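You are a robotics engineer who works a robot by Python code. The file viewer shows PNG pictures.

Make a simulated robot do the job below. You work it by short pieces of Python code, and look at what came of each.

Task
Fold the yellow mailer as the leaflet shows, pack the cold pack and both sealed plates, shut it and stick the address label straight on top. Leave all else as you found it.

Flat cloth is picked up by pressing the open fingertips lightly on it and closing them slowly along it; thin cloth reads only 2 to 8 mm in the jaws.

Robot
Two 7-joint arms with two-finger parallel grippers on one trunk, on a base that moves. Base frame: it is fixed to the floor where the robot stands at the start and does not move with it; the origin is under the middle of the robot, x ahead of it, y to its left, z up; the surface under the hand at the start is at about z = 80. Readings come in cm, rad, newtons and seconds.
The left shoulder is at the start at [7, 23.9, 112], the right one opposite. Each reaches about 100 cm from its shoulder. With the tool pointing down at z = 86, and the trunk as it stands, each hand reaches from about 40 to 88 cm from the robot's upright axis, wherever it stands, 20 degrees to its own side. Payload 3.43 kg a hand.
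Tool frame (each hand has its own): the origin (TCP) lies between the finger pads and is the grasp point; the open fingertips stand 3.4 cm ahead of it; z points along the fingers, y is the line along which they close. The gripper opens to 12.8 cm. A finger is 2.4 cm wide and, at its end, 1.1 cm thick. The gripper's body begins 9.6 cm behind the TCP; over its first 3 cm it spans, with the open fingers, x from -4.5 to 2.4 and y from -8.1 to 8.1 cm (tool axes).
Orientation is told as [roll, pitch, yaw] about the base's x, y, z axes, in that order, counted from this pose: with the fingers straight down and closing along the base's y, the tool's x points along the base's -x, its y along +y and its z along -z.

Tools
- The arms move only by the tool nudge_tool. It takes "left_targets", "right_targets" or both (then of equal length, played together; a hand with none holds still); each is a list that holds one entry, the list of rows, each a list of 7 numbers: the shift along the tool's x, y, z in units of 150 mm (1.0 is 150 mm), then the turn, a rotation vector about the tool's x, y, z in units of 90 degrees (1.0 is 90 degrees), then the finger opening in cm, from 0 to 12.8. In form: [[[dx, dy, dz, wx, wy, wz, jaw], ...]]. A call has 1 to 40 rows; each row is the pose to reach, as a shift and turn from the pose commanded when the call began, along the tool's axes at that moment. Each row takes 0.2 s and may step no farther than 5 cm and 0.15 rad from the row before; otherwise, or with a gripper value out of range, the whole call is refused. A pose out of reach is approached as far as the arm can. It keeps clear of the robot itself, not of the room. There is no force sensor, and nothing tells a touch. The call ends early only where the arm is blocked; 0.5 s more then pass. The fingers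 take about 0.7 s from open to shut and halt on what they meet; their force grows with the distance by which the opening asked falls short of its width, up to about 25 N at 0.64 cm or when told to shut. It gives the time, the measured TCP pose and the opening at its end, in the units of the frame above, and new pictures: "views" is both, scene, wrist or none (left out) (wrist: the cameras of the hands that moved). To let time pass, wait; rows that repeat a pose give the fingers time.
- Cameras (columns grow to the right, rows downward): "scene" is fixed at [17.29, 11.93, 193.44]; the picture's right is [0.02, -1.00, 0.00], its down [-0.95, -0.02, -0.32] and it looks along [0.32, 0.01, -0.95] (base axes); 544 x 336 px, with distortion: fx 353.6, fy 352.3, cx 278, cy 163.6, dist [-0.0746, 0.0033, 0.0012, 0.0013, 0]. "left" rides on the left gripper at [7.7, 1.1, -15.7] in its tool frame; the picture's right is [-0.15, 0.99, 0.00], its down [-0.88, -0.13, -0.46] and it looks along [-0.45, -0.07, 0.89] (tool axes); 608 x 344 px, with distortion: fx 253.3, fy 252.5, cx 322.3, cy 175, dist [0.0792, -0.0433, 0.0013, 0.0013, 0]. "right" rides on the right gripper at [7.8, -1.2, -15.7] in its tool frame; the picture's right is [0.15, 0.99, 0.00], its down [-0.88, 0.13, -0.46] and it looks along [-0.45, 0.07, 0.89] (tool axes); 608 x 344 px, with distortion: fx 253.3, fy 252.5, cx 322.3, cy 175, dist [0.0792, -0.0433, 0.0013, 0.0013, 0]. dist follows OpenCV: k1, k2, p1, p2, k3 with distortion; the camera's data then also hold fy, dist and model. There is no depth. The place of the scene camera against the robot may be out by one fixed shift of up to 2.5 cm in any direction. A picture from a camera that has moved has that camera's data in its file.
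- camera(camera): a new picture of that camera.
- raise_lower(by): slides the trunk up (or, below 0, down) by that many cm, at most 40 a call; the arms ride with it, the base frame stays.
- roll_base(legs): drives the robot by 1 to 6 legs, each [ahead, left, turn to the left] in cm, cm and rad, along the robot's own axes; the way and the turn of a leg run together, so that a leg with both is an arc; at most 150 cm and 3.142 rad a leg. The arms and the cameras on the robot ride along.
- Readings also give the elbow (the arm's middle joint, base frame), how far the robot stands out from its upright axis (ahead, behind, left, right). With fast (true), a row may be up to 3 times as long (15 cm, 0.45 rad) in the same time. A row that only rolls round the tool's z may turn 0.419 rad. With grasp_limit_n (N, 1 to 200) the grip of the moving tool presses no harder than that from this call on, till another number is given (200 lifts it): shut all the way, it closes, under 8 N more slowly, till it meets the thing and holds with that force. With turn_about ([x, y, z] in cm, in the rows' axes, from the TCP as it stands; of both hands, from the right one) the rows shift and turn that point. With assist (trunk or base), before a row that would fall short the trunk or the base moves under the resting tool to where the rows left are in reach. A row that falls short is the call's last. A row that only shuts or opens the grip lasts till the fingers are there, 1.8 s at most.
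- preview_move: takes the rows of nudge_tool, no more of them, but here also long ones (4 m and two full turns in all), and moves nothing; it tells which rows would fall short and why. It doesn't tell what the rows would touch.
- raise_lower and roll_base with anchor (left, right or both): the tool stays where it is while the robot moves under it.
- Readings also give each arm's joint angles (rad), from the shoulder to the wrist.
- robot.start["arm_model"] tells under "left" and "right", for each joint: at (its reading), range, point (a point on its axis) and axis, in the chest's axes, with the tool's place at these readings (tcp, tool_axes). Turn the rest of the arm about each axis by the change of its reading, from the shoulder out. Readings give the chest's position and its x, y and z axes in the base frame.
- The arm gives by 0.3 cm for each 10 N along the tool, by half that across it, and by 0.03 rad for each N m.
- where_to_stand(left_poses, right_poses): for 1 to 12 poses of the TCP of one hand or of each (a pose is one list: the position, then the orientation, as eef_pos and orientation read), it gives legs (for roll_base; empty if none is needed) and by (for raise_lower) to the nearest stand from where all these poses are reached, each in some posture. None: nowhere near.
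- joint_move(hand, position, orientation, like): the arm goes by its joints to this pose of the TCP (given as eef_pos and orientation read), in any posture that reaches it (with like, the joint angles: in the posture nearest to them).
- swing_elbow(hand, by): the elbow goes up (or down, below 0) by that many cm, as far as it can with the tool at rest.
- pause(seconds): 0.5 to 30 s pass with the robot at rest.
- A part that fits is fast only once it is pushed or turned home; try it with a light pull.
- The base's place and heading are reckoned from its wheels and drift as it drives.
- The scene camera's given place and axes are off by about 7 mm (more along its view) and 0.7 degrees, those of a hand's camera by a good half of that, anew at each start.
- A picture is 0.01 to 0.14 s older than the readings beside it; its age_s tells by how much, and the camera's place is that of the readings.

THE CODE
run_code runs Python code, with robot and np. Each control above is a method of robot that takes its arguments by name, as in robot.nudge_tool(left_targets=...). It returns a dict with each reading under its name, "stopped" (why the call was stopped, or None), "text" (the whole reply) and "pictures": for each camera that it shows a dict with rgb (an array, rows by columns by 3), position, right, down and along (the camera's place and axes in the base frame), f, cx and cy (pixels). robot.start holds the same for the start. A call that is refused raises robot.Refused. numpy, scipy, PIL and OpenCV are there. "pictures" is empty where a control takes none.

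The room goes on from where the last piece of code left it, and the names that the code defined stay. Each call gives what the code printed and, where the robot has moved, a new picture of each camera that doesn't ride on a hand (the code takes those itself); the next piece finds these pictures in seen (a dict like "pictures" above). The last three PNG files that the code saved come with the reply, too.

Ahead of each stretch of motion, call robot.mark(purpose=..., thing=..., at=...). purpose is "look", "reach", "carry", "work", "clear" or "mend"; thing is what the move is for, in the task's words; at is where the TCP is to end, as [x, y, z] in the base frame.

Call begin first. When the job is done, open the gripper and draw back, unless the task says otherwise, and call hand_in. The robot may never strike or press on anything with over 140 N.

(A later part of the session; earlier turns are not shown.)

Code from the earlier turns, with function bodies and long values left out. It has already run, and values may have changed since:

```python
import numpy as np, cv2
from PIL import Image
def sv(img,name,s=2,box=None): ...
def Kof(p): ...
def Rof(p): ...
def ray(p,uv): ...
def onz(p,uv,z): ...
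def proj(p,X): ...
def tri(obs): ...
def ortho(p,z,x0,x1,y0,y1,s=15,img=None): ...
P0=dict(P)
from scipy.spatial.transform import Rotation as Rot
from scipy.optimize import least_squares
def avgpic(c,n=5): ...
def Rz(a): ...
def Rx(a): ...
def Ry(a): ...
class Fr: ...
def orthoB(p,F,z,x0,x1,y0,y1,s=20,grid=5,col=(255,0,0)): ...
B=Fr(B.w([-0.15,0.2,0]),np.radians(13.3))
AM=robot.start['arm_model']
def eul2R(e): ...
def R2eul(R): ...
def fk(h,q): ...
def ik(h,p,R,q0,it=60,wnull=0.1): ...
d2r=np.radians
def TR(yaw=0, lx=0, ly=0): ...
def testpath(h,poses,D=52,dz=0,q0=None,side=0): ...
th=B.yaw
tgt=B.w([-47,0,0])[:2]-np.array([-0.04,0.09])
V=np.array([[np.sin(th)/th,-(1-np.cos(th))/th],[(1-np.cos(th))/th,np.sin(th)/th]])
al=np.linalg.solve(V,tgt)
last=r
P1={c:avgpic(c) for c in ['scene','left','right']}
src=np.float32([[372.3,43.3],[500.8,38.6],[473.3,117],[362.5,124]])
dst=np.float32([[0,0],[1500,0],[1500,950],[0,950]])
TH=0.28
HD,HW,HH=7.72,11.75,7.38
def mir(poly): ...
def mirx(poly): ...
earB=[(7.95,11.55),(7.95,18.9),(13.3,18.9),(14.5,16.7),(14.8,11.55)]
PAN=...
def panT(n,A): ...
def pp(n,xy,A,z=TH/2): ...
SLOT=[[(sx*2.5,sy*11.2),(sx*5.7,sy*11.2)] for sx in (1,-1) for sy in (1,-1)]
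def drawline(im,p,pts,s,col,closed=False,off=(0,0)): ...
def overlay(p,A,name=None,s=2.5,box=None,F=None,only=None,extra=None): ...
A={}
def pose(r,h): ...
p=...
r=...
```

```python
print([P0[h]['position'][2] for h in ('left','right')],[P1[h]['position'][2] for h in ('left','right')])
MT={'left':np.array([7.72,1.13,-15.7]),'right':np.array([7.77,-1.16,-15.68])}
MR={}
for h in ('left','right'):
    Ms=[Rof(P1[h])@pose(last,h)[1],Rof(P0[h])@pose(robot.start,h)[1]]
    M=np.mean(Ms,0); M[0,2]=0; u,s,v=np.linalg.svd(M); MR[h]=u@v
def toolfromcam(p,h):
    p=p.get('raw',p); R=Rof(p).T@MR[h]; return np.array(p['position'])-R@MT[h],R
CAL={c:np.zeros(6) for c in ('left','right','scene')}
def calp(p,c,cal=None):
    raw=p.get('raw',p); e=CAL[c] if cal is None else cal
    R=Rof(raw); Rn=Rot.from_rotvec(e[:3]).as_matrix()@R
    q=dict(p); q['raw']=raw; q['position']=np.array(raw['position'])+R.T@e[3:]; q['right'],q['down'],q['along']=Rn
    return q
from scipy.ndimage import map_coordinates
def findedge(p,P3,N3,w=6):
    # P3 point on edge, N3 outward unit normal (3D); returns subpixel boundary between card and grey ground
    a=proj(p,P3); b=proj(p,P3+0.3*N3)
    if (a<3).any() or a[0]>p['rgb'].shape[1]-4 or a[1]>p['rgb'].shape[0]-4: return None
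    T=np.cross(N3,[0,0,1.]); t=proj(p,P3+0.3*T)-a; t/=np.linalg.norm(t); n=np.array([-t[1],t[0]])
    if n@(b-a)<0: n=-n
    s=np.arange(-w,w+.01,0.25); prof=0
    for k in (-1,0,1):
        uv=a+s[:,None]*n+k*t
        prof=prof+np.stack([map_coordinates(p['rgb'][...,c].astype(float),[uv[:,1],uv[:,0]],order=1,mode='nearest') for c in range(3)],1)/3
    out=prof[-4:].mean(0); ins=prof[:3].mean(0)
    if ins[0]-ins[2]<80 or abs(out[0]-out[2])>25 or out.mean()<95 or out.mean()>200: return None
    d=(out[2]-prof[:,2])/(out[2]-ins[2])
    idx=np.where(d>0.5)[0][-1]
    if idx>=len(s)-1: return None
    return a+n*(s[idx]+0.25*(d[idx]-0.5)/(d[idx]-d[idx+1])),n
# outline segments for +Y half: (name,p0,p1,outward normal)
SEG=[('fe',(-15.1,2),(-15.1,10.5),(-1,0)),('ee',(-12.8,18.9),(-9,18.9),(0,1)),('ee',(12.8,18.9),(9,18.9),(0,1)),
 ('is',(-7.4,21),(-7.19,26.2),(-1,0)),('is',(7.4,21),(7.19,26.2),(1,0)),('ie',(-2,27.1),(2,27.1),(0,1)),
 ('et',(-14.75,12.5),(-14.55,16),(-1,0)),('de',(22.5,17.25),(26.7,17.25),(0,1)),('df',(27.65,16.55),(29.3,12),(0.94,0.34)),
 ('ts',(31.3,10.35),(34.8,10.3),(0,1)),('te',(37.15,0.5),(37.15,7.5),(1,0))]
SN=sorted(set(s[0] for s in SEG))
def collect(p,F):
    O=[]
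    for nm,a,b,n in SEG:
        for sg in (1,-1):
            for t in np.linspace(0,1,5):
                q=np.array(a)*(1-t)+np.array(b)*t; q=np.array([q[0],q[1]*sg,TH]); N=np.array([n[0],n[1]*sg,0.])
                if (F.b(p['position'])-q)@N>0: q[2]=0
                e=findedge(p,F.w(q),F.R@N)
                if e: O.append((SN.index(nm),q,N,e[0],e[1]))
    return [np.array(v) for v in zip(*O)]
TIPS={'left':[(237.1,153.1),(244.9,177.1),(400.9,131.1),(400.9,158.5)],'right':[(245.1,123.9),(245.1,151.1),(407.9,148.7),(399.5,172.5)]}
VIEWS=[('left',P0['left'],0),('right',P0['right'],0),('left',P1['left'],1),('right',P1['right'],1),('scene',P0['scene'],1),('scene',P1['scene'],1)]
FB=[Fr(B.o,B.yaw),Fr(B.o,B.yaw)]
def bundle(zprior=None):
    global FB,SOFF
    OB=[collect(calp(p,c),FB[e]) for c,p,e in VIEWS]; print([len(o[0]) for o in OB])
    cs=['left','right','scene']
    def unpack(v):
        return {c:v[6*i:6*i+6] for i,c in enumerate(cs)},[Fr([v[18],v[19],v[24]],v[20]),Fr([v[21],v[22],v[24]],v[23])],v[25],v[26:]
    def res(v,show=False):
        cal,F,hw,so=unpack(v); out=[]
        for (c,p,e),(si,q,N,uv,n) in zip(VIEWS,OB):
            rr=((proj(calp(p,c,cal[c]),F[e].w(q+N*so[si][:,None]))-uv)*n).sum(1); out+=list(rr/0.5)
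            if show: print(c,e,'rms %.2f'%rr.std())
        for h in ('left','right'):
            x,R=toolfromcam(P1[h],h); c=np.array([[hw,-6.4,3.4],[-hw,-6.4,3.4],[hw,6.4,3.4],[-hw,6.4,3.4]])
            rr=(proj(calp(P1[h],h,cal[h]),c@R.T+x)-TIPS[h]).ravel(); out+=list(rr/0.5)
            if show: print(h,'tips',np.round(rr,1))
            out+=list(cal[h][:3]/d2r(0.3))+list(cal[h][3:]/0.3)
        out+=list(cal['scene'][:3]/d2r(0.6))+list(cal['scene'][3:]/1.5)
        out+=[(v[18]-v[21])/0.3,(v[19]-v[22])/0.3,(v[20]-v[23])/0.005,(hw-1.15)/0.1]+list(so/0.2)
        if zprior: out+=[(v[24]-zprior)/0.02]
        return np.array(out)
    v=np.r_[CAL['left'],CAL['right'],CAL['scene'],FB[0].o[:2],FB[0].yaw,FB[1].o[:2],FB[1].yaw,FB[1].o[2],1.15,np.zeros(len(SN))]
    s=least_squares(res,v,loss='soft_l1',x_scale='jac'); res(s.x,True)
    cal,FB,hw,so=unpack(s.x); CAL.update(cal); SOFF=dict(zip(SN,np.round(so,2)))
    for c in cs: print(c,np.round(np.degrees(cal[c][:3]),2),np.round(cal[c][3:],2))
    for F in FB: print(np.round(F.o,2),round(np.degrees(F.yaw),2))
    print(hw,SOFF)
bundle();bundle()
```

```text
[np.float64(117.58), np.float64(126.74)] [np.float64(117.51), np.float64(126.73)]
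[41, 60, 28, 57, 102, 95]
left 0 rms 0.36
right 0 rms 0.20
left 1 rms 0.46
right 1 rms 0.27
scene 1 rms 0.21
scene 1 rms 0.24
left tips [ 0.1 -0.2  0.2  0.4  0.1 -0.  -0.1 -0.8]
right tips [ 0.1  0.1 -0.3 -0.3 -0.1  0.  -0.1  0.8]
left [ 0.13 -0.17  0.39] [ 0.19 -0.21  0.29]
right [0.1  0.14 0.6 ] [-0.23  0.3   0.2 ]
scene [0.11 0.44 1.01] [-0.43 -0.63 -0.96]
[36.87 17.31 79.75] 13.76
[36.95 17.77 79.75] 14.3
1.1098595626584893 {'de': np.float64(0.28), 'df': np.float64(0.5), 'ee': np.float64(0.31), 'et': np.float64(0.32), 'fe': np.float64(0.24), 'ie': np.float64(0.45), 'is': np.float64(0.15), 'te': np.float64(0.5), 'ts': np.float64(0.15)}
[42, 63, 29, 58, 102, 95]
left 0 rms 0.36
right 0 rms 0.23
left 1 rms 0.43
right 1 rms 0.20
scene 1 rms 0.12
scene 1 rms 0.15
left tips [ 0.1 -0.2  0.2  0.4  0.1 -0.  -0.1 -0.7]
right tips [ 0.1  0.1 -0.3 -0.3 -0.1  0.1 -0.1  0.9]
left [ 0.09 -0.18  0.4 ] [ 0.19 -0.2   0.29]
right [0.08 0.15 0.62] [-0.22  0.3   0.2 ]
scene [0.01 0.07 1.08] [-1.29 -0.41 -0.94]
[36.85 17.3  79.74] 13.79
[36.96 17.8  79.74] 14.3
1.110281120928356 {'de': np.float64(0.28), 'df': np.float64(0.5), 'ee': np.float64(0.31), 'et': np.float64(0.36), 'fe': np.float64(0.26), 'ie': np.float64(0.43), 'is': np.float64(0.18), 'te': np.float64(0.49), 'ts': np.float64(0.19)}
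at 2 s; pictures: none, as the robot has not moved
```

```python
from scipy.spatial.transform import Slerp
B=Fr([36.95,17.85,80.0],FB[1].yaw)
CMD={};JAW={'left':12.8,'right':12.8}
def meas(h,p=None):
    p=p or robot.camera(camera=h)['pictures'][h]; return toolfromcam(p,h)
for h in ('left','right'): CMD[h]=meas(h)
def pic(c,n=3): return calp(avgpic(c,n),c)
def TP(pt,R,off=(0,0,3.4)):
    # TCP (box frame) that puts the tool point off at pt
    return np.array(pt,float)-R@np.array(off,float)
def cur(h):
    x,R=CMD[h]; return B.b(x),B.R.T@R,JAW[h]
def seg(a,b,v=4.0,w=0.13,n=None,ease=False):
    rv=Rot.from_matrix(b[1]@a[1].T).as_rotvec(); d=np.linalg.norm(b[0]-a[0])
    if n is None: n=max(1,int(np.ceil(max(d/v,np.linalg.norm(rv)/w)*(1.3 if ease else 1)-1e-6)))
    out=[]
    for k in range(1,n+1):
        t=k/n
        if ease: t=0.5*t+0.5*(3*t*t-2*t**3)
        out.append((a[0]+(b[0]-a[0])*t,Rot.from_rotvec(rv*t).as_matrix()@a[1],a[2]+(b[2]-a[2])*t))
    return out
def chain(a,wps,v=4.0,w=0.13,smooth=0):
    out=[];s=a
    for wp in wps:
        out+=seg(a,wp[:3],wp[3] if len(wp)>3 else v,w); a=wp[:3]
    for k in range(smooth):
        L=[s]+out; new=[]
        for i in range(1,len(L)-1):
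            new.append((0.25*L[i-1][0]+0.5*L[i][0]+0.25*L[i+1][0],Rot.from_matrix([L[i-1][1],L[i][1],L[i+1][1]]).mean([1,2,1]).as_matrix(),L[i][2]))
        out=new+[out[-1]]
    return out
def stretch(a,P_,n):
    L=[a]+list(P_); out=[]
    for k in range(1,n+1):
        t=k/n*len(P_); i=min(int(t),len(P_)-1); f=t-i
        rv=Rot.from_matrix(L[i+1][1]@L[i][1].T).as_rotvec()
        out.append((L[i][0]+(L[i+1][0]-L[i][0])*f,Rot.from_rotvec(rv*f).as_matrix()@L[i][1],L[i][2]+(L[i+1][2]-L[i][2])*f))
    return out
def rows(h,P_):
    x0,Ra=CMD[h]
    return [[float(v) for v in np.r_[Ra.T@(B.w(p)-x0)/15,Rot.from_matrix(Ra.T@B.R@R).as_rotvec()/(np.pi/2),np.clip(j,0,12.8)]] for p,R,j in P_]
def prep(left,right):
    D={h:list(q) for h,q in (('left',left),('right',right)) if q}
    n=max(len(q) for q in D.values())
    for h in D: D[h]+=[D[h][-1]]*(n-len(D[h]))
    return D,n
def prev(left=None,right=None):
    D,n=prep(left,right)
    if n>40:
        idx=np.unique(np.linspace(0,n-1,40).round().astype(int)); D={h:[D[h][i] for i in idx] for h in D}
    r=robot.preview_move(**{h+'_targets':[rows(h,D[h])] for h in D}); print(n,'rows;',r['text']); return r
def status(hs=('left','right')):
    for h in hs:
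        x,R=meas(h); xc,Rc=CMD[h]
        print(h,'tcp',np.round(B.b(x),2),'meas-cmd',np.round(B.b(x)-B.b(xc),2),'rot',np.round(B.R.T@Rot.from_matrix(R@Rc.T).as_rotvec(),3),'jaw',last[h+'_opening'],'q',np.round(last[h+'_joint angles'],2))
def go(left=None,right=None,quiet=False,**kw):
    global last
    D,n=prep(left,right)
    for i in range(0,n,40):
        r=robot.nudge_tool(**{h+'_targets':[rows(h,D[h][i:i+40])] for h in D},**kw); last=r
        for h in D:
            p,R,j=D[h][min(i+39,n-1)]; CMD[h]=(B.w(p),B.R@R); JAW[h]=j
        extra=[l for l in r['text'].split('\n') if not l.startswith(('time','left_','right_','trunk','robot x','stands','chest'))]
        if r['stopped'] or extra: print('STOP',r['stopped'],extra)
        if r['stopped']: break
    if not quiet: status()
    return r
def mark(purpose,thing,p): robot.mark(purpose=purpose,thing=thing,at=[float(v) for v in B.w(p)])
def chestF():
    return np.array(last['chest position']),np.array(last['chest axes']).T
def ikB(h,p,R,q0):
    c,Rc=chestF(); return ik(h,Rc.T@(B.w(p)-c),Rc.T@B.R@R,q0)
def fkB(h,q):
    c,Rc=chestF(); x,R,pts,_=fk(h,q); return B.b(Rc@x+c),B.R.T@Rc@R,B.b(pts@Rc.T+c)
Rr=TR(-90,-4); Pr=TP((-16.3,-7,3.5),Rr,(0,-5,3.4))
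pathR=seg(cur('right'),(Pr,Rr,10.0),ease=True,w=0.145); prev(right=pathR)
Rl=TR(0,0,25); Pl=TP((1,8,5),Rl)
q,e1,e2,pts=ikB('left',Pl,Rl,[1.5,0.6,1.7,2.2,1.6,-1.2,1.5]); print(np.round(q,2),e1,e2)
qa=np.array(last['left_joint angles'])
for t in np.linspace(0,1,6):
    x,R,pts=fkB('left',qa+(q-qa)*t); print(np.round(x,1),np.round(R[:,2],2),'elbow',np.round(pts[3]))
prev(left=seg(cur('left'),(Pl,Rl,0)))
```

```text
14 rows; every row is in reach
[ 2.71  0.26  2.55  2.49  2.74 -0.05  0.6 ] 39.13541951412983 0.9753965104351798
[-7.3 45.3 22.1] [ 0.  0. -1.] elbow [-35.  65.  45.]
[-11.2  34.9  53. ] [ 0.74 -0.59 -0.33] elbow [-38.  67.  34.]
[-45.1  36.8  64.8] [ 0.22 -0.78  0.59] elbow [-29.  66.  27.]
[-67.2  46.2  38.3] [-0.76 -0.53  0.38] elbow [-16.  60.  32.]
[-48.7  51.8   8.5] [-0.81 -0.13 -0.57] elbow [-10.  50.  49.]
[-13.4  45.6  11.8] [ 0.04  0.11 -0.99] elbow [-20.  37.  68.]
10 rows; every row is in reach
at 2 s; pictures: scene
```

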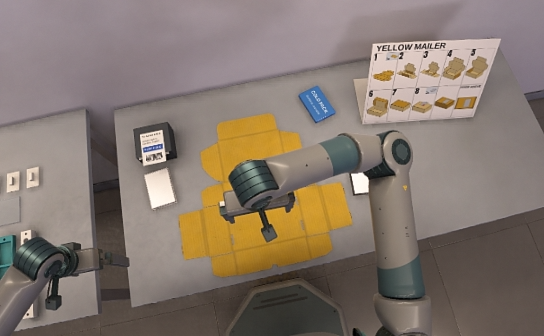

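```python
rng=np.random.default_rng(0)
def sols(h,p,R,n=40):
    rg=np.array(AM[h]['range']); out=[]
    for k in range(n):
        q,e1,e2,pts=ikB(h,p,R,rng.uniform(rg[:,0],rg[:,1]))
        if e1<0.2 and e2<0.01: out.append(q)
    return out
for q in sorted(sols('left',Pl,Rl,60),key=lambda q:q[0]): print(np.round(q,2),np.round(fkB('left',q)[2][3]))
for h in ('left','right'):
    x,R,pts,ax=fk(h,[0,0,0,0,0,0,0]); print(h,np.round(pts,1).tolist(),np.round(ax,1).tolist(),np.round(x,1),np.round(R,1).tolist())
```

```text
[-1.06  2.53  0.82  2.2   1.81 -0.56  1.31] [-7. 47. 48.]
[-1.06  2.53  0.82  2.2   1.81 -0.56  1.31] [-7. 47. 48.]
[-1.05  2.54  0.8   2.2   1.82 -0.54  1.3 ] [-7. 46. 48.]
[-1.05  2.54  0.8   2.2   1.82 -0.54  1.3 ] [-7. 46. 48.]
[-1.05  2.54  0.8   2.2   1.83 -0.54  1.3 ] [-7. 46. 48.]
[ 1.01  0.66 -0.91  2.2  -1.69  1.62 -1.76] [-9. 48. 15.]
[ 1.01  0.66 -0.92  2.2  -1.69  1.61 -1.76] [-9. 48. 15.]
[ 1.05  0.68 -0.97  2.2  -1.68  1.57 -1.76] [-8. 49. 16.]
[ 1.05  0.68 -0.98  2.2   1.46 -1.56  1.38] [-8. 49. 16.]
[ 1.07  0.69 -0.99  2.2   1.47 -1.55  1.39] [-8. 49. 17.]
[ 1.08  0.7  -1.01  2.2  -1.67  1.53 -1.76] [-8. 49. 17.]
[ 1.08  0.7  -1.02  2.2   1.47 -1.53  1.39] [-8. 50. 17.]
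[ 1.09  0.7  -1.03  2.2  -1.67  1.52 -1.75] [-8. 50. 18.]
[ 1.11  0.71 -1.05  2.2  -1.66  1.5  -1.75] [-8. 50. 18.]
[ 1.12  0.71 -1.07  2.2  -1.66  1.49 -1.75] [-8. 50. 18.]
[ 1.18  0.74 -1.14  2.2   1.5  -1.43  1.4 ] [-8. 51. 20.]
[ 1.25  0.76 -1.23  2.2   1.52 -1.36  1.4 ] [-8. 51. 22.]
[ 1.29  0.77 -1.29  2.2  -1.61  1.32 -1.74] [-8. 52. 24.]
[ 1.32  0.77 -1.32  2.2   1.53 -1.3   1.4 ] [-8. 52. 24.]
[ 1.68  0.78 -1.79  2.2   1.62 -0.98  1.4 ] [-7. 52. 35.]
[ 1.7   0.77 -1.81  2.2   1.63 -0.96  1.4 ] [-7. 52. 35.]
[ 1.78  0.76 -1.91  2.2  -1.49  0.89 -1.75] [-7. 51. 38.]
[ 1.8   0.75 -1.94  2.2   1.66 -0.87  1.39] [-7. 51. 38.]
[ 1.84  0.74 -2.    2.2  -1.46  0.83 -1.76] [-7. 51. 40.]
left [[6.6, 16.1, 0.1], [6.6, 23.7, 0.1], [6.7, 23.8, -12.8], [10.0, 23.8, -42.7], [6.8, 23.8, -53.5], [6.9, 23.9, -76.4], [6.9, 23.9, -81.9]] [[0.0, -1.0, -0.0], [1.0, -0.0, 0.0], [-0.0, -0.0, 1.0], [0.0, -1.0, -0.0], [-0.0, -0.0, 1.0], [0.0, -1.0, -0.0], [-0.0, -0.0, 1.0]] [   7.    23.9 -100. ] [[-1.0, -0.0, 0.0], [-0.0, 1.0, 0.0], [-0.0, 0.0, -1.0]]
right [[6.6, -16.5, 0.0], [6.6, -24.2, 0.0], [6.7, -24.1, -12.8], [10.0, -24.1, -42.8], [6.8, -24.0, -53.6], [6.9, -24.0, -76.5], [6.9, -24.0, -82.0]] [[0.0, -1.0, -0.0], [-1.0, 0.0, -0.0], [0.0, 0.0, -1.0], [-0.0, -1.0, -0.0], [0.0, 0.0, -1.0], [0.0, -1.0, -0.0], [0.0, 0.0, -1.0]] [   7.   -24.  -100.1] [[-1.0, -0.0, 0.0], [-0.0, 1.0, 0.0], [-0.0, 0.0, -1.0]]
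at 2 s; pictures: none, as the robot has not moved
```

```python
q,e1,e2,pts=ikB('left',Pl,Rl,[1.45,0.78,-1.5,2.2,1.56,-1.18,1.4]); print(np.round(q,2),e1,e2)
for t in np.linspace(0,1,6):
    x,R,pts=fkB('left',qa+(q-qa)*t); print(np.round(x,1),np.round(R[:,2],2),'elbow',np.round(pts[3]))
mark('reach','front wall of the yellow mailer',Pr)
go(right=pathR)
p=pic('right'); overlay(p,A,'r.png',2.5)
```

```text
[ 1.45  0.79 -1.5   2.2   1.57 -1.18  1.41] 0.00036534659432171815 7.954824523500078e-06
[-7.3 45.3 22.1] [ 0.  0. -1.] elbow [-35.  65.  45.]
[-6.7 44.9 16.1] [ 0.06 -0.2  -0.98] elbow [-37.  67.  36.]
[-3.9 38.7 10.9] [ 0.09 -0.38 -0.92] elbow [-33.  67.  27.]
[-0.5 28.6  8.4] [ 0.06 -0.5  -0.86] elbow [-26.  64.  22.]
[ 1.1 17.7  8.1] [ 0.01 -0.52 -0.85] elbow [-16.  59.  23.]
[1.  9.4 8.1] [-0.   -0.42 -0.91] elbow [-7. 52. 28.]
STOP None ["right joints allow a turn about the tool's z of: [2.443, -3.491]"]
left tcp [-7.16 45.36 21.84] meas-cmd [-0.09  0.09  0.03] rot [ 0.002 -0.002 -0.002] jaw 12.82 q [-0.12  1.87  0.34  2.2   1.94 -1.56  0.7 ]
right tcp [-11.87  -7.06   7.36] meas-cmd [-0.32 -0.06  0.12] rot [-0.005  0.003 -0.002] jaw 10.01 q [ 1.62  0.41 -1.64  2.5  -1.64  1.54  0.51]
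at 6 s; pictures: scene, r.png
```

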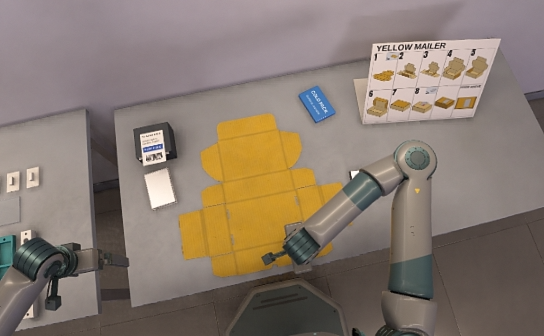

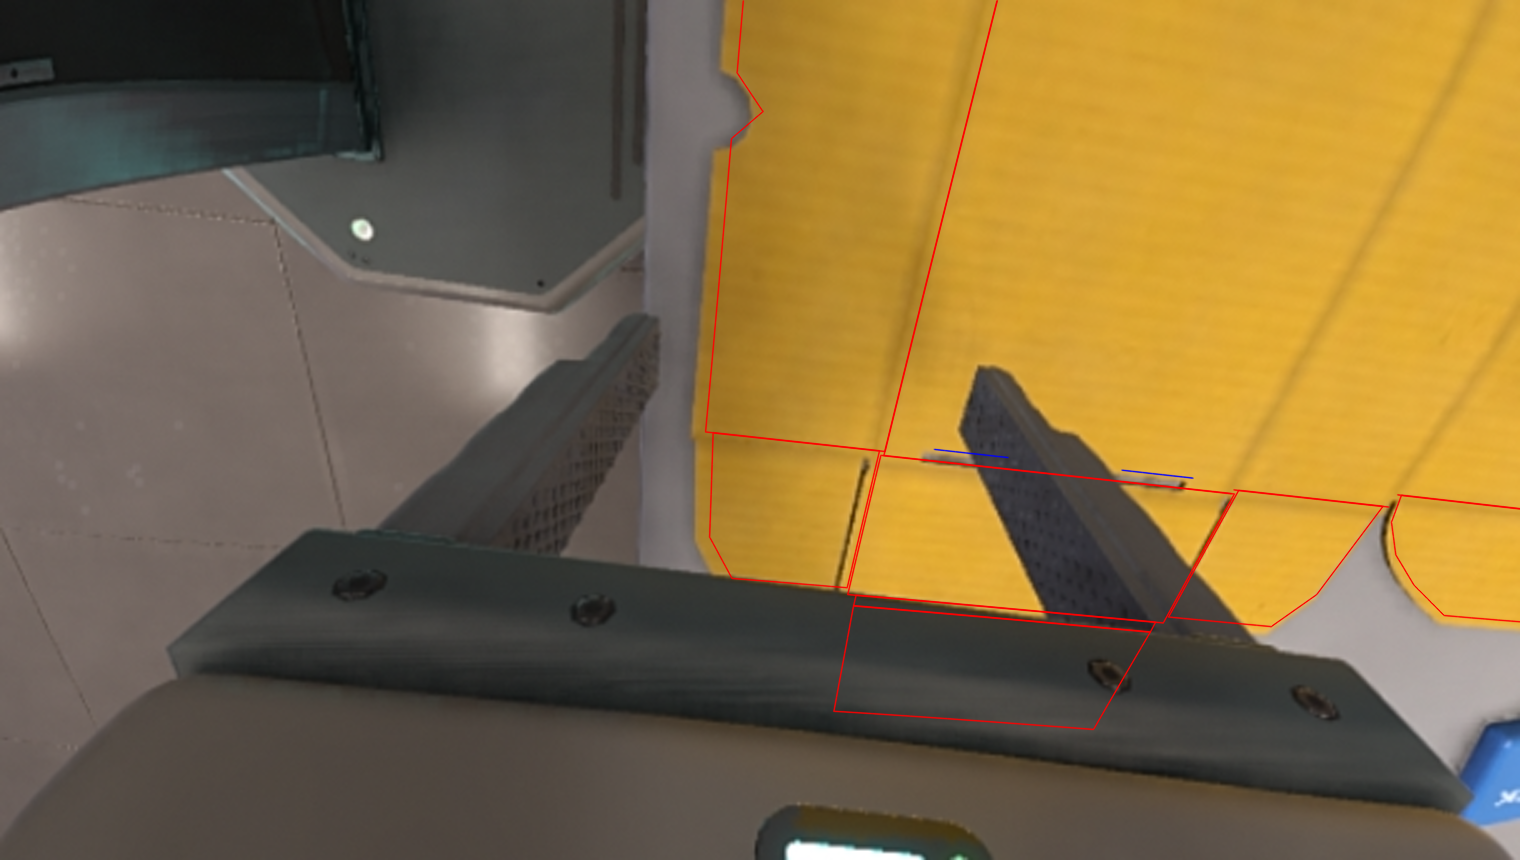

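```python
def jm(h,p,R,like):
    global last
    r=robot.joint_move(hand=h,position=[float(v) for v in B.w(p)],orientation=[float(v) for v in R2eul(B.R@R)],like=[float(v) for v in like])
    last=r; CMD[h]=(B.w(p),B.R@R)
    print(r['stopped'],[l for l in r['text'].split('\n') if not l.startswith(('left_','right_','trunk','robot x','stands','chest'))]); status()
Pr1=p
Pl2=TP((1,10,7.5),Rl)
q,e1,e2,pts=ikB('left',Pl2,Rl,q)
mark('reach','base of the yellow mailer',Pl2)
jm('left',Pl2,Rl,q)
Pl1=pic('left'); overlay(Pl1,A,'l.png',2.5)
```

```text
None ['time: 11.6']
left tcp [ 0.93 11.32 10.5 ] meas-cmd [-0.07 -0.12 -0.09] rot [-0.003  0.005  0.001] jaw 12.82 q [ 1.55  0.84 -1.49  2.21  1.69 -1.2   1.37]
right tcp [-11.86  -7.11   7.36] meas-cmd [-0.31 -0.11  0.12] rot [-0.005  0.003 -0.002] jaw 10.01 q [ 1.64  0.41 -1.61  2.5  -1.6   1.55  0.51]
at 12 s; pictures: scene, l.png
```

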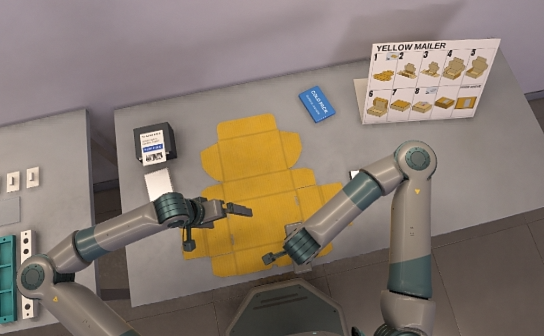

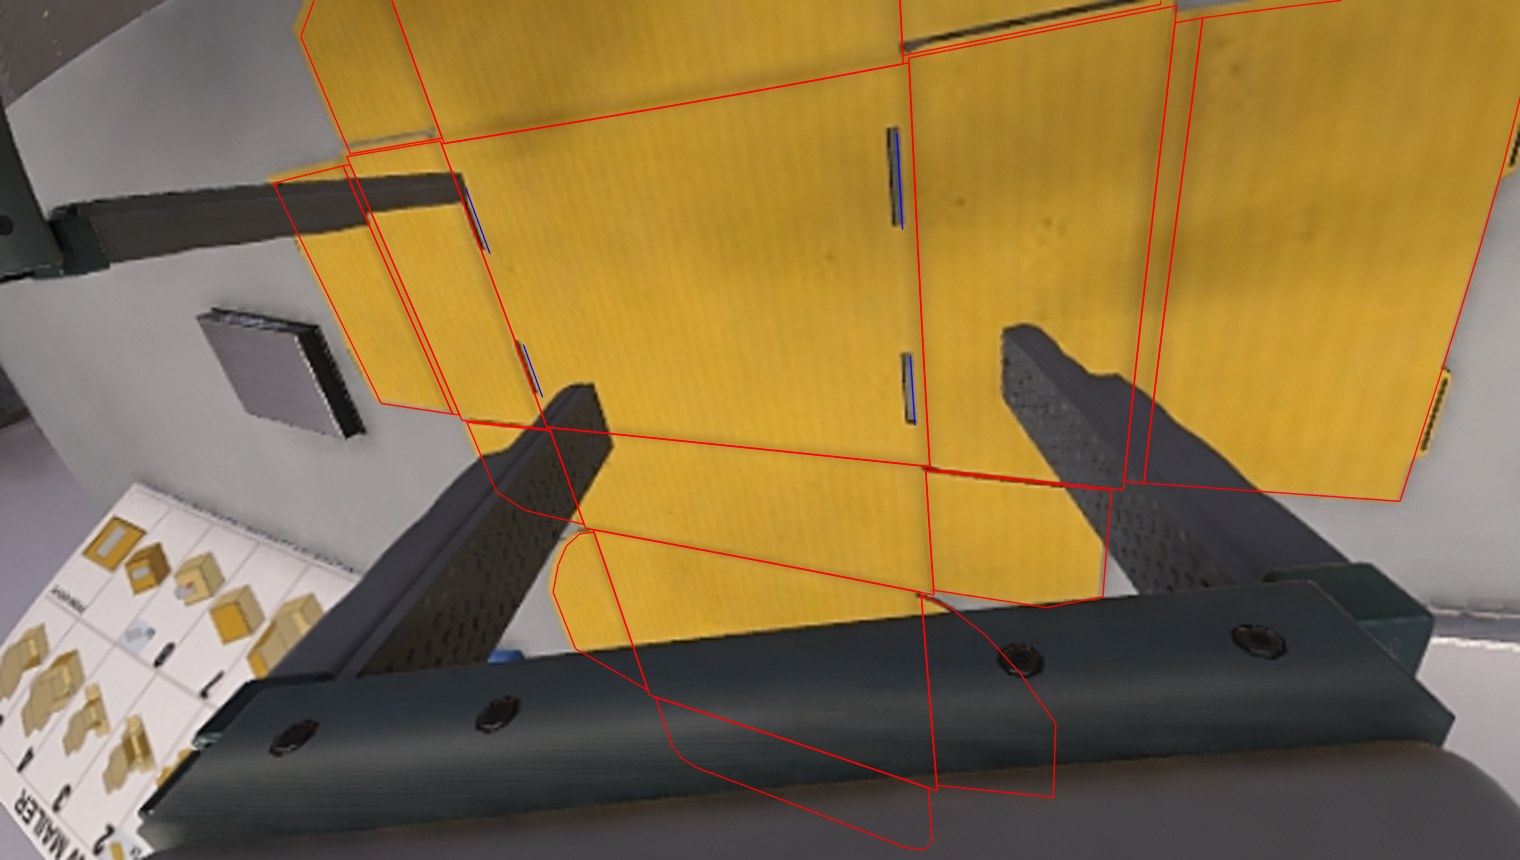

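```python
VIEWS+= [('right',Pr1['raw']|{'rgb':Pr1['rgb']},1),('left',Pl1['raw']|{'rgb':Pl1['rgb']},1)]
bundle();bundle()
B_=Fr(FB[1].o,FB[1].yaw)
Image.fromarray(orthoB(calp(Pr1,'right'),B_,TH,-19,20,-22,6,30,grid=2)).save('r.png')
Image.fromarray(orthoB(calp(Pl1,'left'),B_,TH,-16,18,-29,29,25,grid=2)).save('l.png')
sv(Pl1['rgb'][::-1,::-1],'leaf.png',7,(455,0,608,160))
```

```text
[42, 63, 28, 59, 102, 95, 4, 31]
left 0 rms 0.33
right 0 rms 0.26
left 1 rms 0.32
right 1 rms 0.40
scene 1 rms 0.12
scene 1 rms 0.15
right 1 rms 0.02
left 1 rms 0.30
left tips [ 0.2 -0.2  0.3  0.1 -1.3 -0.3 -1.3 -1.3]
right tips [ 1.2  0.7  0.9  0.  -0.5 -0.2 -0.1  0.4]
left [ 0.2  -0.2   0.22] [ 0.22 -0.2   0.13]
right [-0.06  0.47  0.43] [-0.14  0.37  0.02]
scene [-0.01 -0.02  0.79] [-1.09 -0.38 -1.37]
[36.81 17.24 79.63] 13.55
[36.95 17.54 79.63] 14.01
1.1082598577618883 {'de': np.float64(0.36), 'df': np.float64(0.67), 'ee': np.float64(0.39), 'et': np.float64(0.43), 'fe': np.float64(0.33), 'ie': np.float64(0.55), 'is': np.float64(0.22), 'te': np.float64(0.65), 'ts': np.float64(0.24)}
[42, 63, 28, 59, 102, 95, 4, 27]
left 0 rms 0.39
right 0 rms 0.25
left 1 rms 0.28
right 1 rms 0.38
scene 1 rms 0.13
scene 1 rms 0.16
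right 1 rms 0.06
left 1 rms 0.43
left tips [ 0.2 -0.1  0.3  0.2 -0.6 -0.4 -0.6 -1.3]
right tips [ 0.9  0.8  0.6  0.1 -0.6 -0.1 -0.3  0.4]
left [ 0.2  -0.11  0.22] [ 0.23 -0.21  0.22]
right [-0.08  0.46  0.41] [-0.13  0.37  0.04]
scene [ 0.02 -0.04  0.76] [-1.16 -0.39 -1.21]
[36.8  17.23 79.7 ] 13.55
[36.9  17.57 79.7 ] 13.98
1.1034995789816595 {'de': np.float64(0.33), 'df': np.float64(0.58), 'ee': np.float64(0.35), 'et': np.float64(0.4), 'fe': np.float64(0.29), 'ie': np.float64(0.5), 'is': np.float64(0.21), 'te': np.float64(0.57), 'ts': np.float64(0.24)}
at 12 s; pictures: r.png, l.png, leaf.png
```

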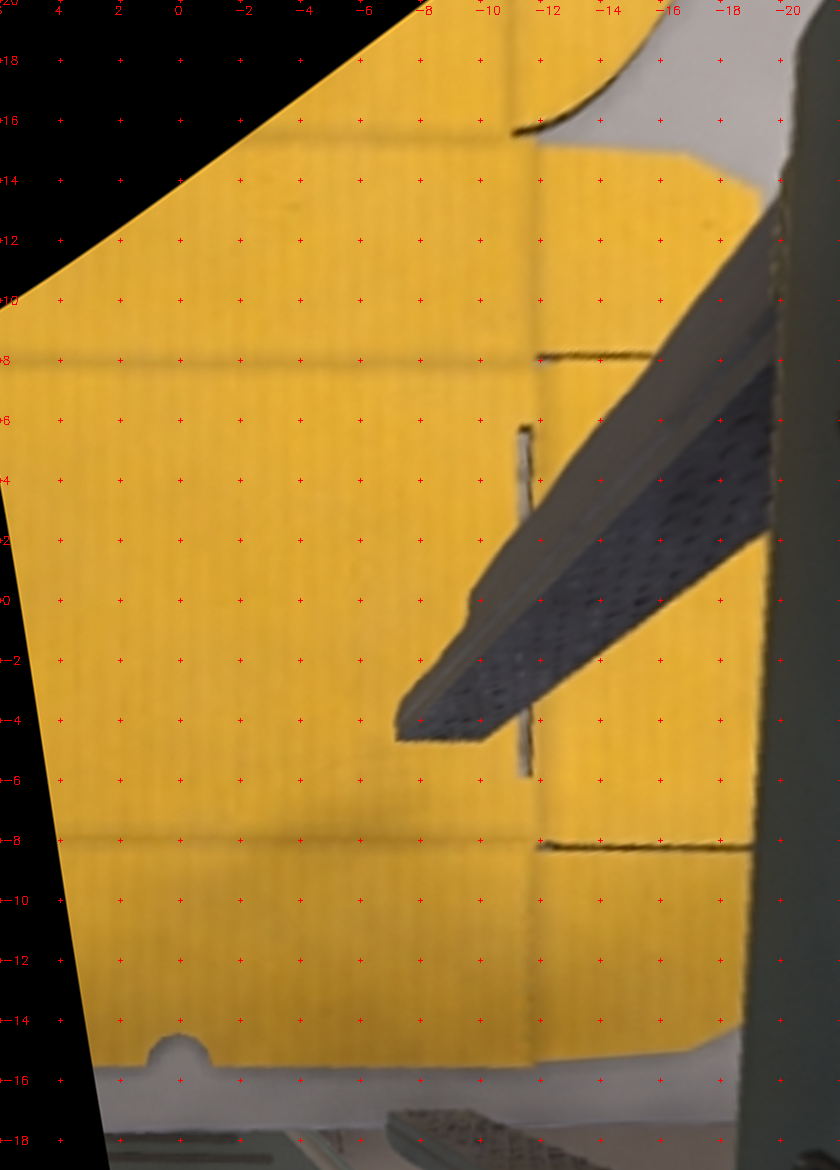

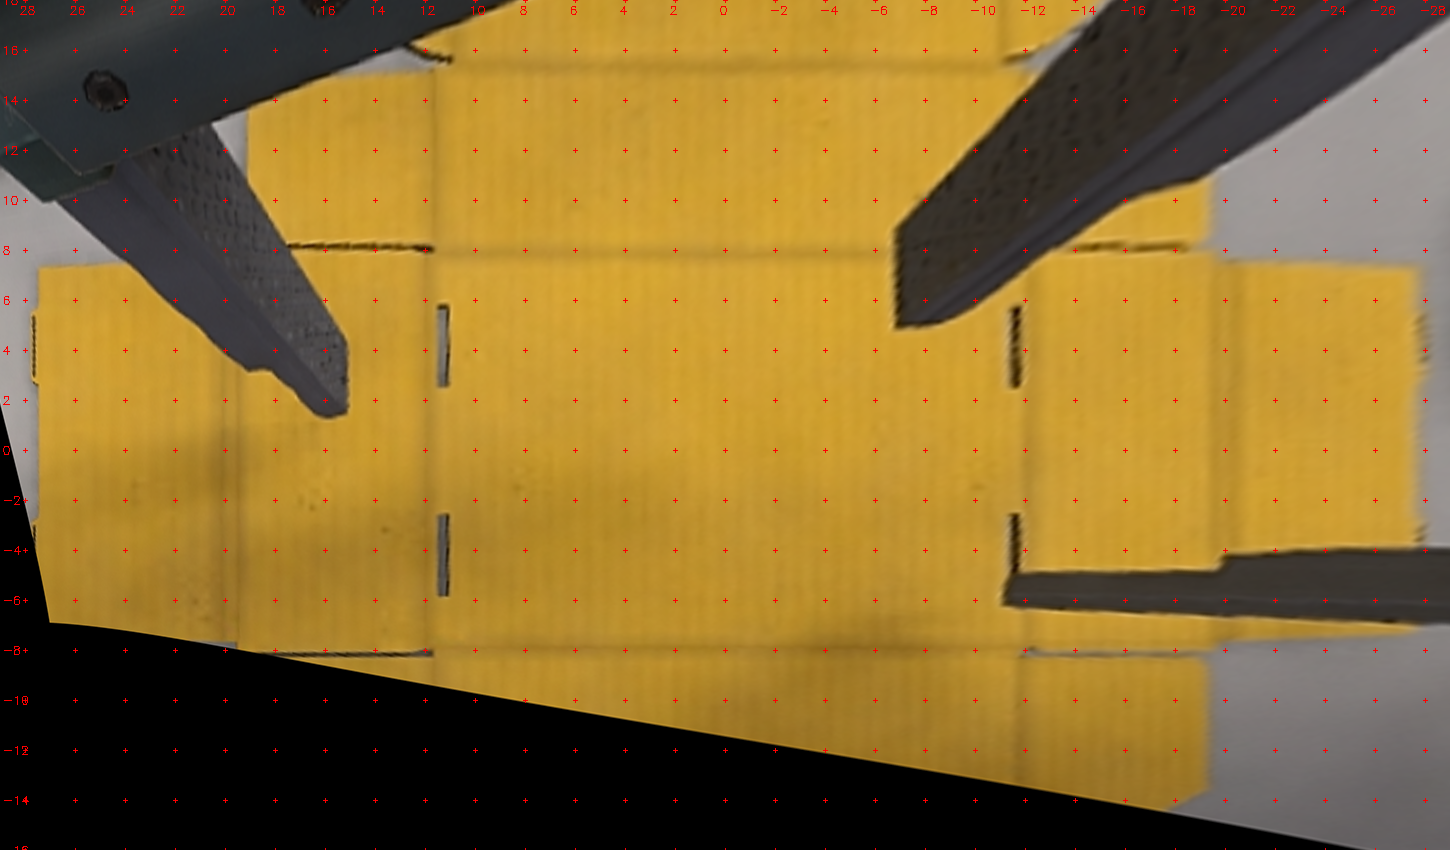

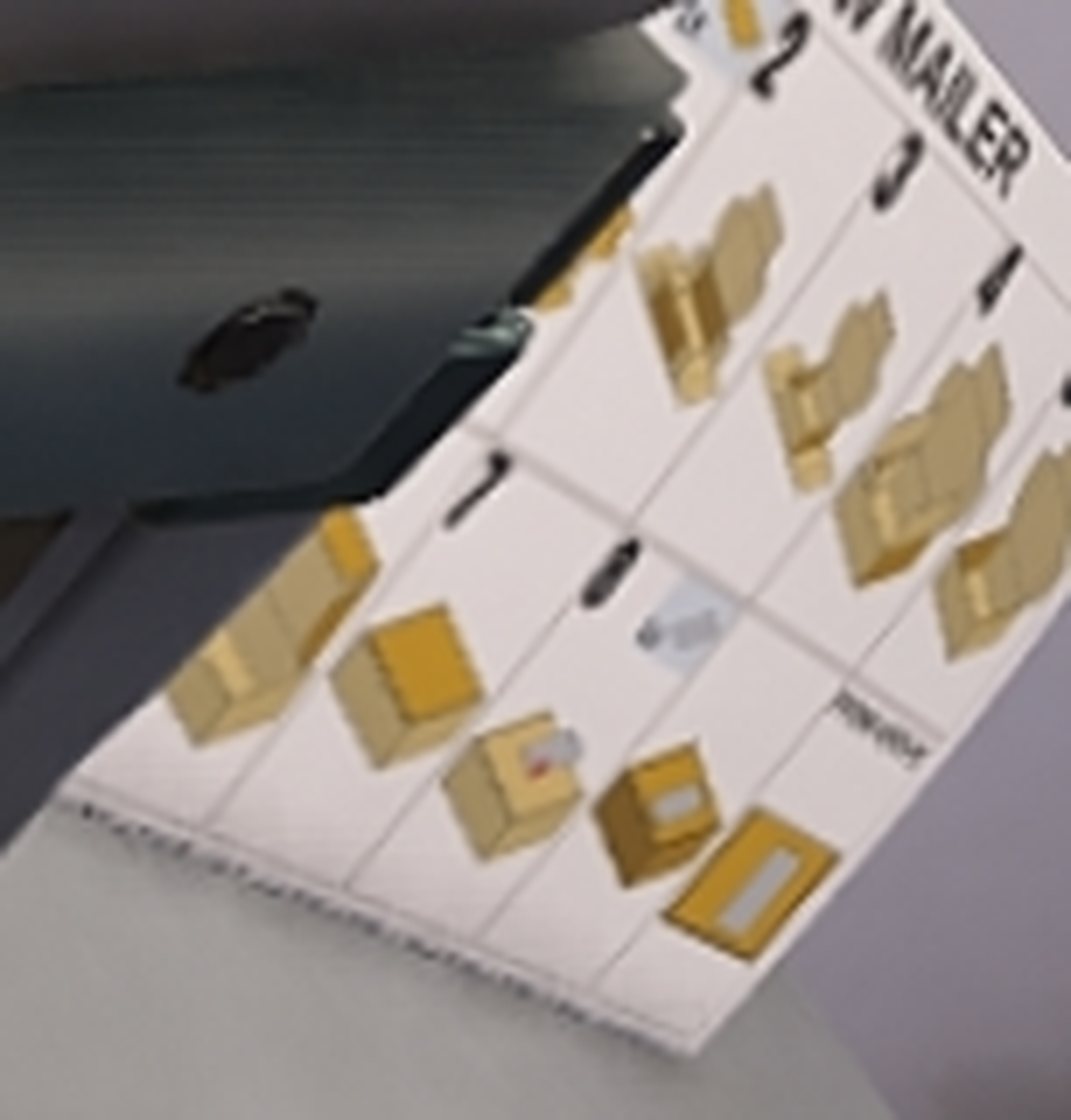

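```python
B=Fr(FB[1].o,FB[1].yaw)
SC=1.018
for n in PAN:
    par,o,ax,poly=PAN[n]; PAN[n]=(par,None if o is None else (o[0]*SC,o[1]*SC),ax,[(x*SC,y*SC) for x,y in poly])
SLOT=[[(x*SC,y*SC) for x,y in s] for s in SLOT]; HD*=SC;HW*=SC;HH=7.58
def meas2(h):
    x,R=meas(h); x2,R2=pose(last,h); return 0.65*x+0.35*x2,Rot.from_matrix([R,R2]).mean([0.65,0.35]).as_matrix()
def sync(h): CMD[h]=meas2(h)
def status(hs=('left','right')):
    for h in hs:
        x,R=meas(h); xc,Rc=CMD[h]; x2,_=pose(last,h)
        print(h,'tcp',np.round(B.b(x),2),'cam-cmd',np.round(B.b(x)-B.b(xc),2),'eef-cmd',np.round(B.b(x2)-B.b(xc),2),'rot',np.round(B.R.T@Rot.from_matrix(R@Rc.T).as_rotvec(),3),'jaw',last[h+'_opening'],'q',np.round(last[h+'_joint angles'],2))
def go(left=None,right=None,quiet=False,**kw):
    global last
    D,n=prep(left,right)
    for i in range(0,n,40):
        r=robot.nudge_tool(**{h+'_targets':[rows(h,D[h][i:i+40])] for h in D},**kw); last=r
        for h in D:
            p,R,j=D[h][min(i+39,n-1)]; CMD[h]=(B.w(p),B.R@R); JAW[h]=j
        extra=[l for l in r['text'].split('\n') if not l.startswith(('time','left_','right_','trunk','robot x','stands','chest')) and 'joints allow' not in l]
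        if r['stopped'] or extra: print('STOP',r['stopped'],extra)
        if r['stopped']: break
    if not quiet: status()
    return r
sync('left');sync('right')
Rl=TR(0,0,25); Rr=TR(-90,-4)
L=chain(cur('left'),[(TP((1,6.7,2.2),Rl),Rl,0,1.5),(TP((1,6.5,0.45),Rl),Rl,0,0.6)])
Rt=chain(cur('right'),[(TP((-15.95,-7,1.2),Rr,(0,-5.5,3.4)),Rr,11,1.0),(TP((-15.95,-7,-0.03),Rr,(0,-5.5,3.4)),Rr,11,0.45)])
prev(L,Rt)
mark('reach','front wall of the yellow mailer',Rt[-1][0])
go(L,stretch(cur('right'),Rt,len(L)))
p=pic('right'); overlay(p,A,'r.png',2.5); p=pic('left'); overlay(p,A,'l.png',2.5)
```

```text
8 rows; every row is in reach
left tcp [0.91 8.09 3.91] cam-cmd [-0.09  0.15  0.38] eef-cmd [-0.01  0.15  0.43] rot [-0.005 -0.009 -0.002] jaw 0.03 q [ 1.43  0.75 -1.55  2.2   1.49 -1.13  1.44]
right tcp [-10.68  -6.86   4.05] cam-cmd [0.02 0.14 0.3 ] eef-cmd [ 0.21 -0.04  0.21] rot [0.001 0.015 0.002] jaw 10.9 q [ 1.57  0.43 -1.67  2.47 -1.7   1.54  0.46]
at 14 s; pictures: scene, r.png, l.png
```

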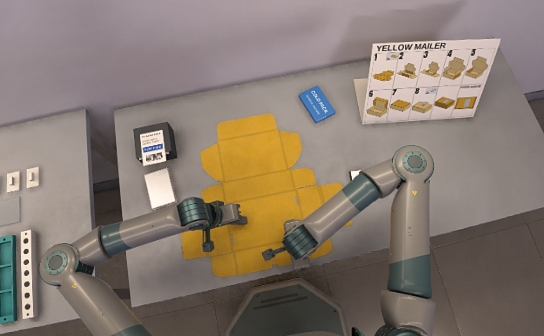

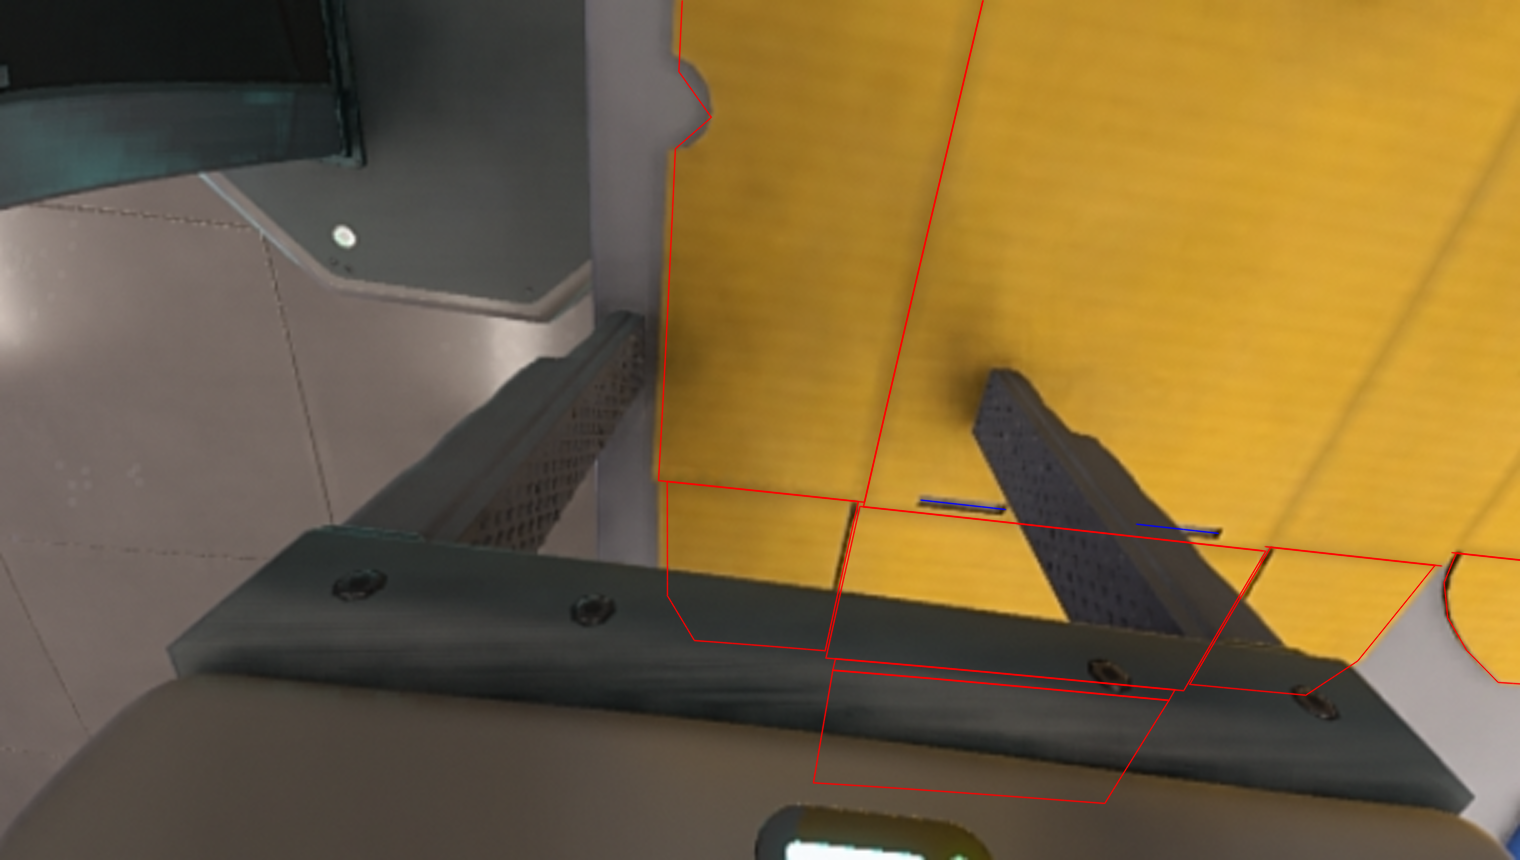

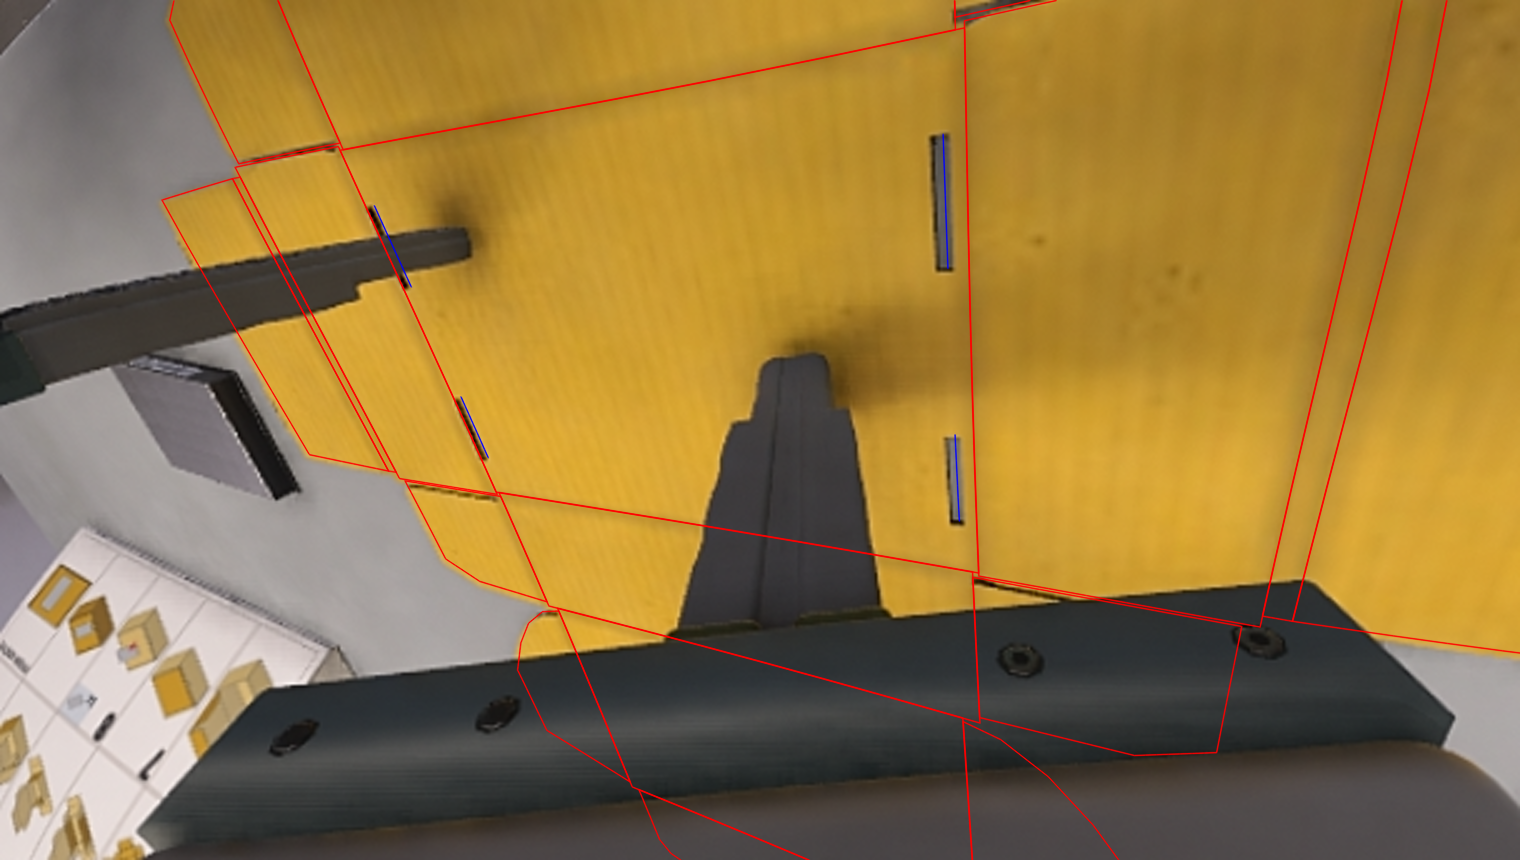

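```python
B.o[2]=79.98
def padR(X,Z,lean,Y=-7,j=11.0,yaw=-90):
    R=TR(yaw,lean); return (TP((X,Y,Z),R,(0,-j/2,3.4)),R,j)
def arcF(r,a,lean): return padR(-7.85-r*np.cos(d2r(a)),0.08+r*np.sin(d2r(a)),lean)
Rt=[padR(-15.6,-0.12,-4),padR(-15.3,-0.08,-4),padR(-15.1,-0.06,-4)]
Rt+=[arcF(7.25,a,l) for a,l in ((1,-4),(4,-4.5),(8,-5),(13,-6),(19,-7),(25,-8),(32,-9))]
prev(right=Rt)
mark('work','fold the front wall of the yellow mailer',Rt[-1][0])
go(right=Rt)
A['front']=32
p=pic('right'); overlay(p,A,'r.png',2.5); p=pic('left'); overlay(p,A,'l.png',2.5)
```

```text
10 rows; every row is in reach
left tcp [0.93 8.07 3.66] cam-cmd [-0.07  0.13  0.41] eef-cmd [0.14 0.14 0.52] rot [-0.002 -0.009  0.001] jaw 0.03 q [ 1.42  0.75 -1.56  2.19  1.48 -1.12  1.43]
right tcp [-9.11 -7.07  8.09] cam-cmd [-0.01 -0.07 -0.05] eef-cmd [ 0.11 -0.06 -0.13] rot [0.005 0.003 0.   ] jaw 11.01 q [ 1.64  0.43 -1.63  2.49 -1.7   1.57  0.49]
at 16 s; pictures: scene, r.png, l.png
```

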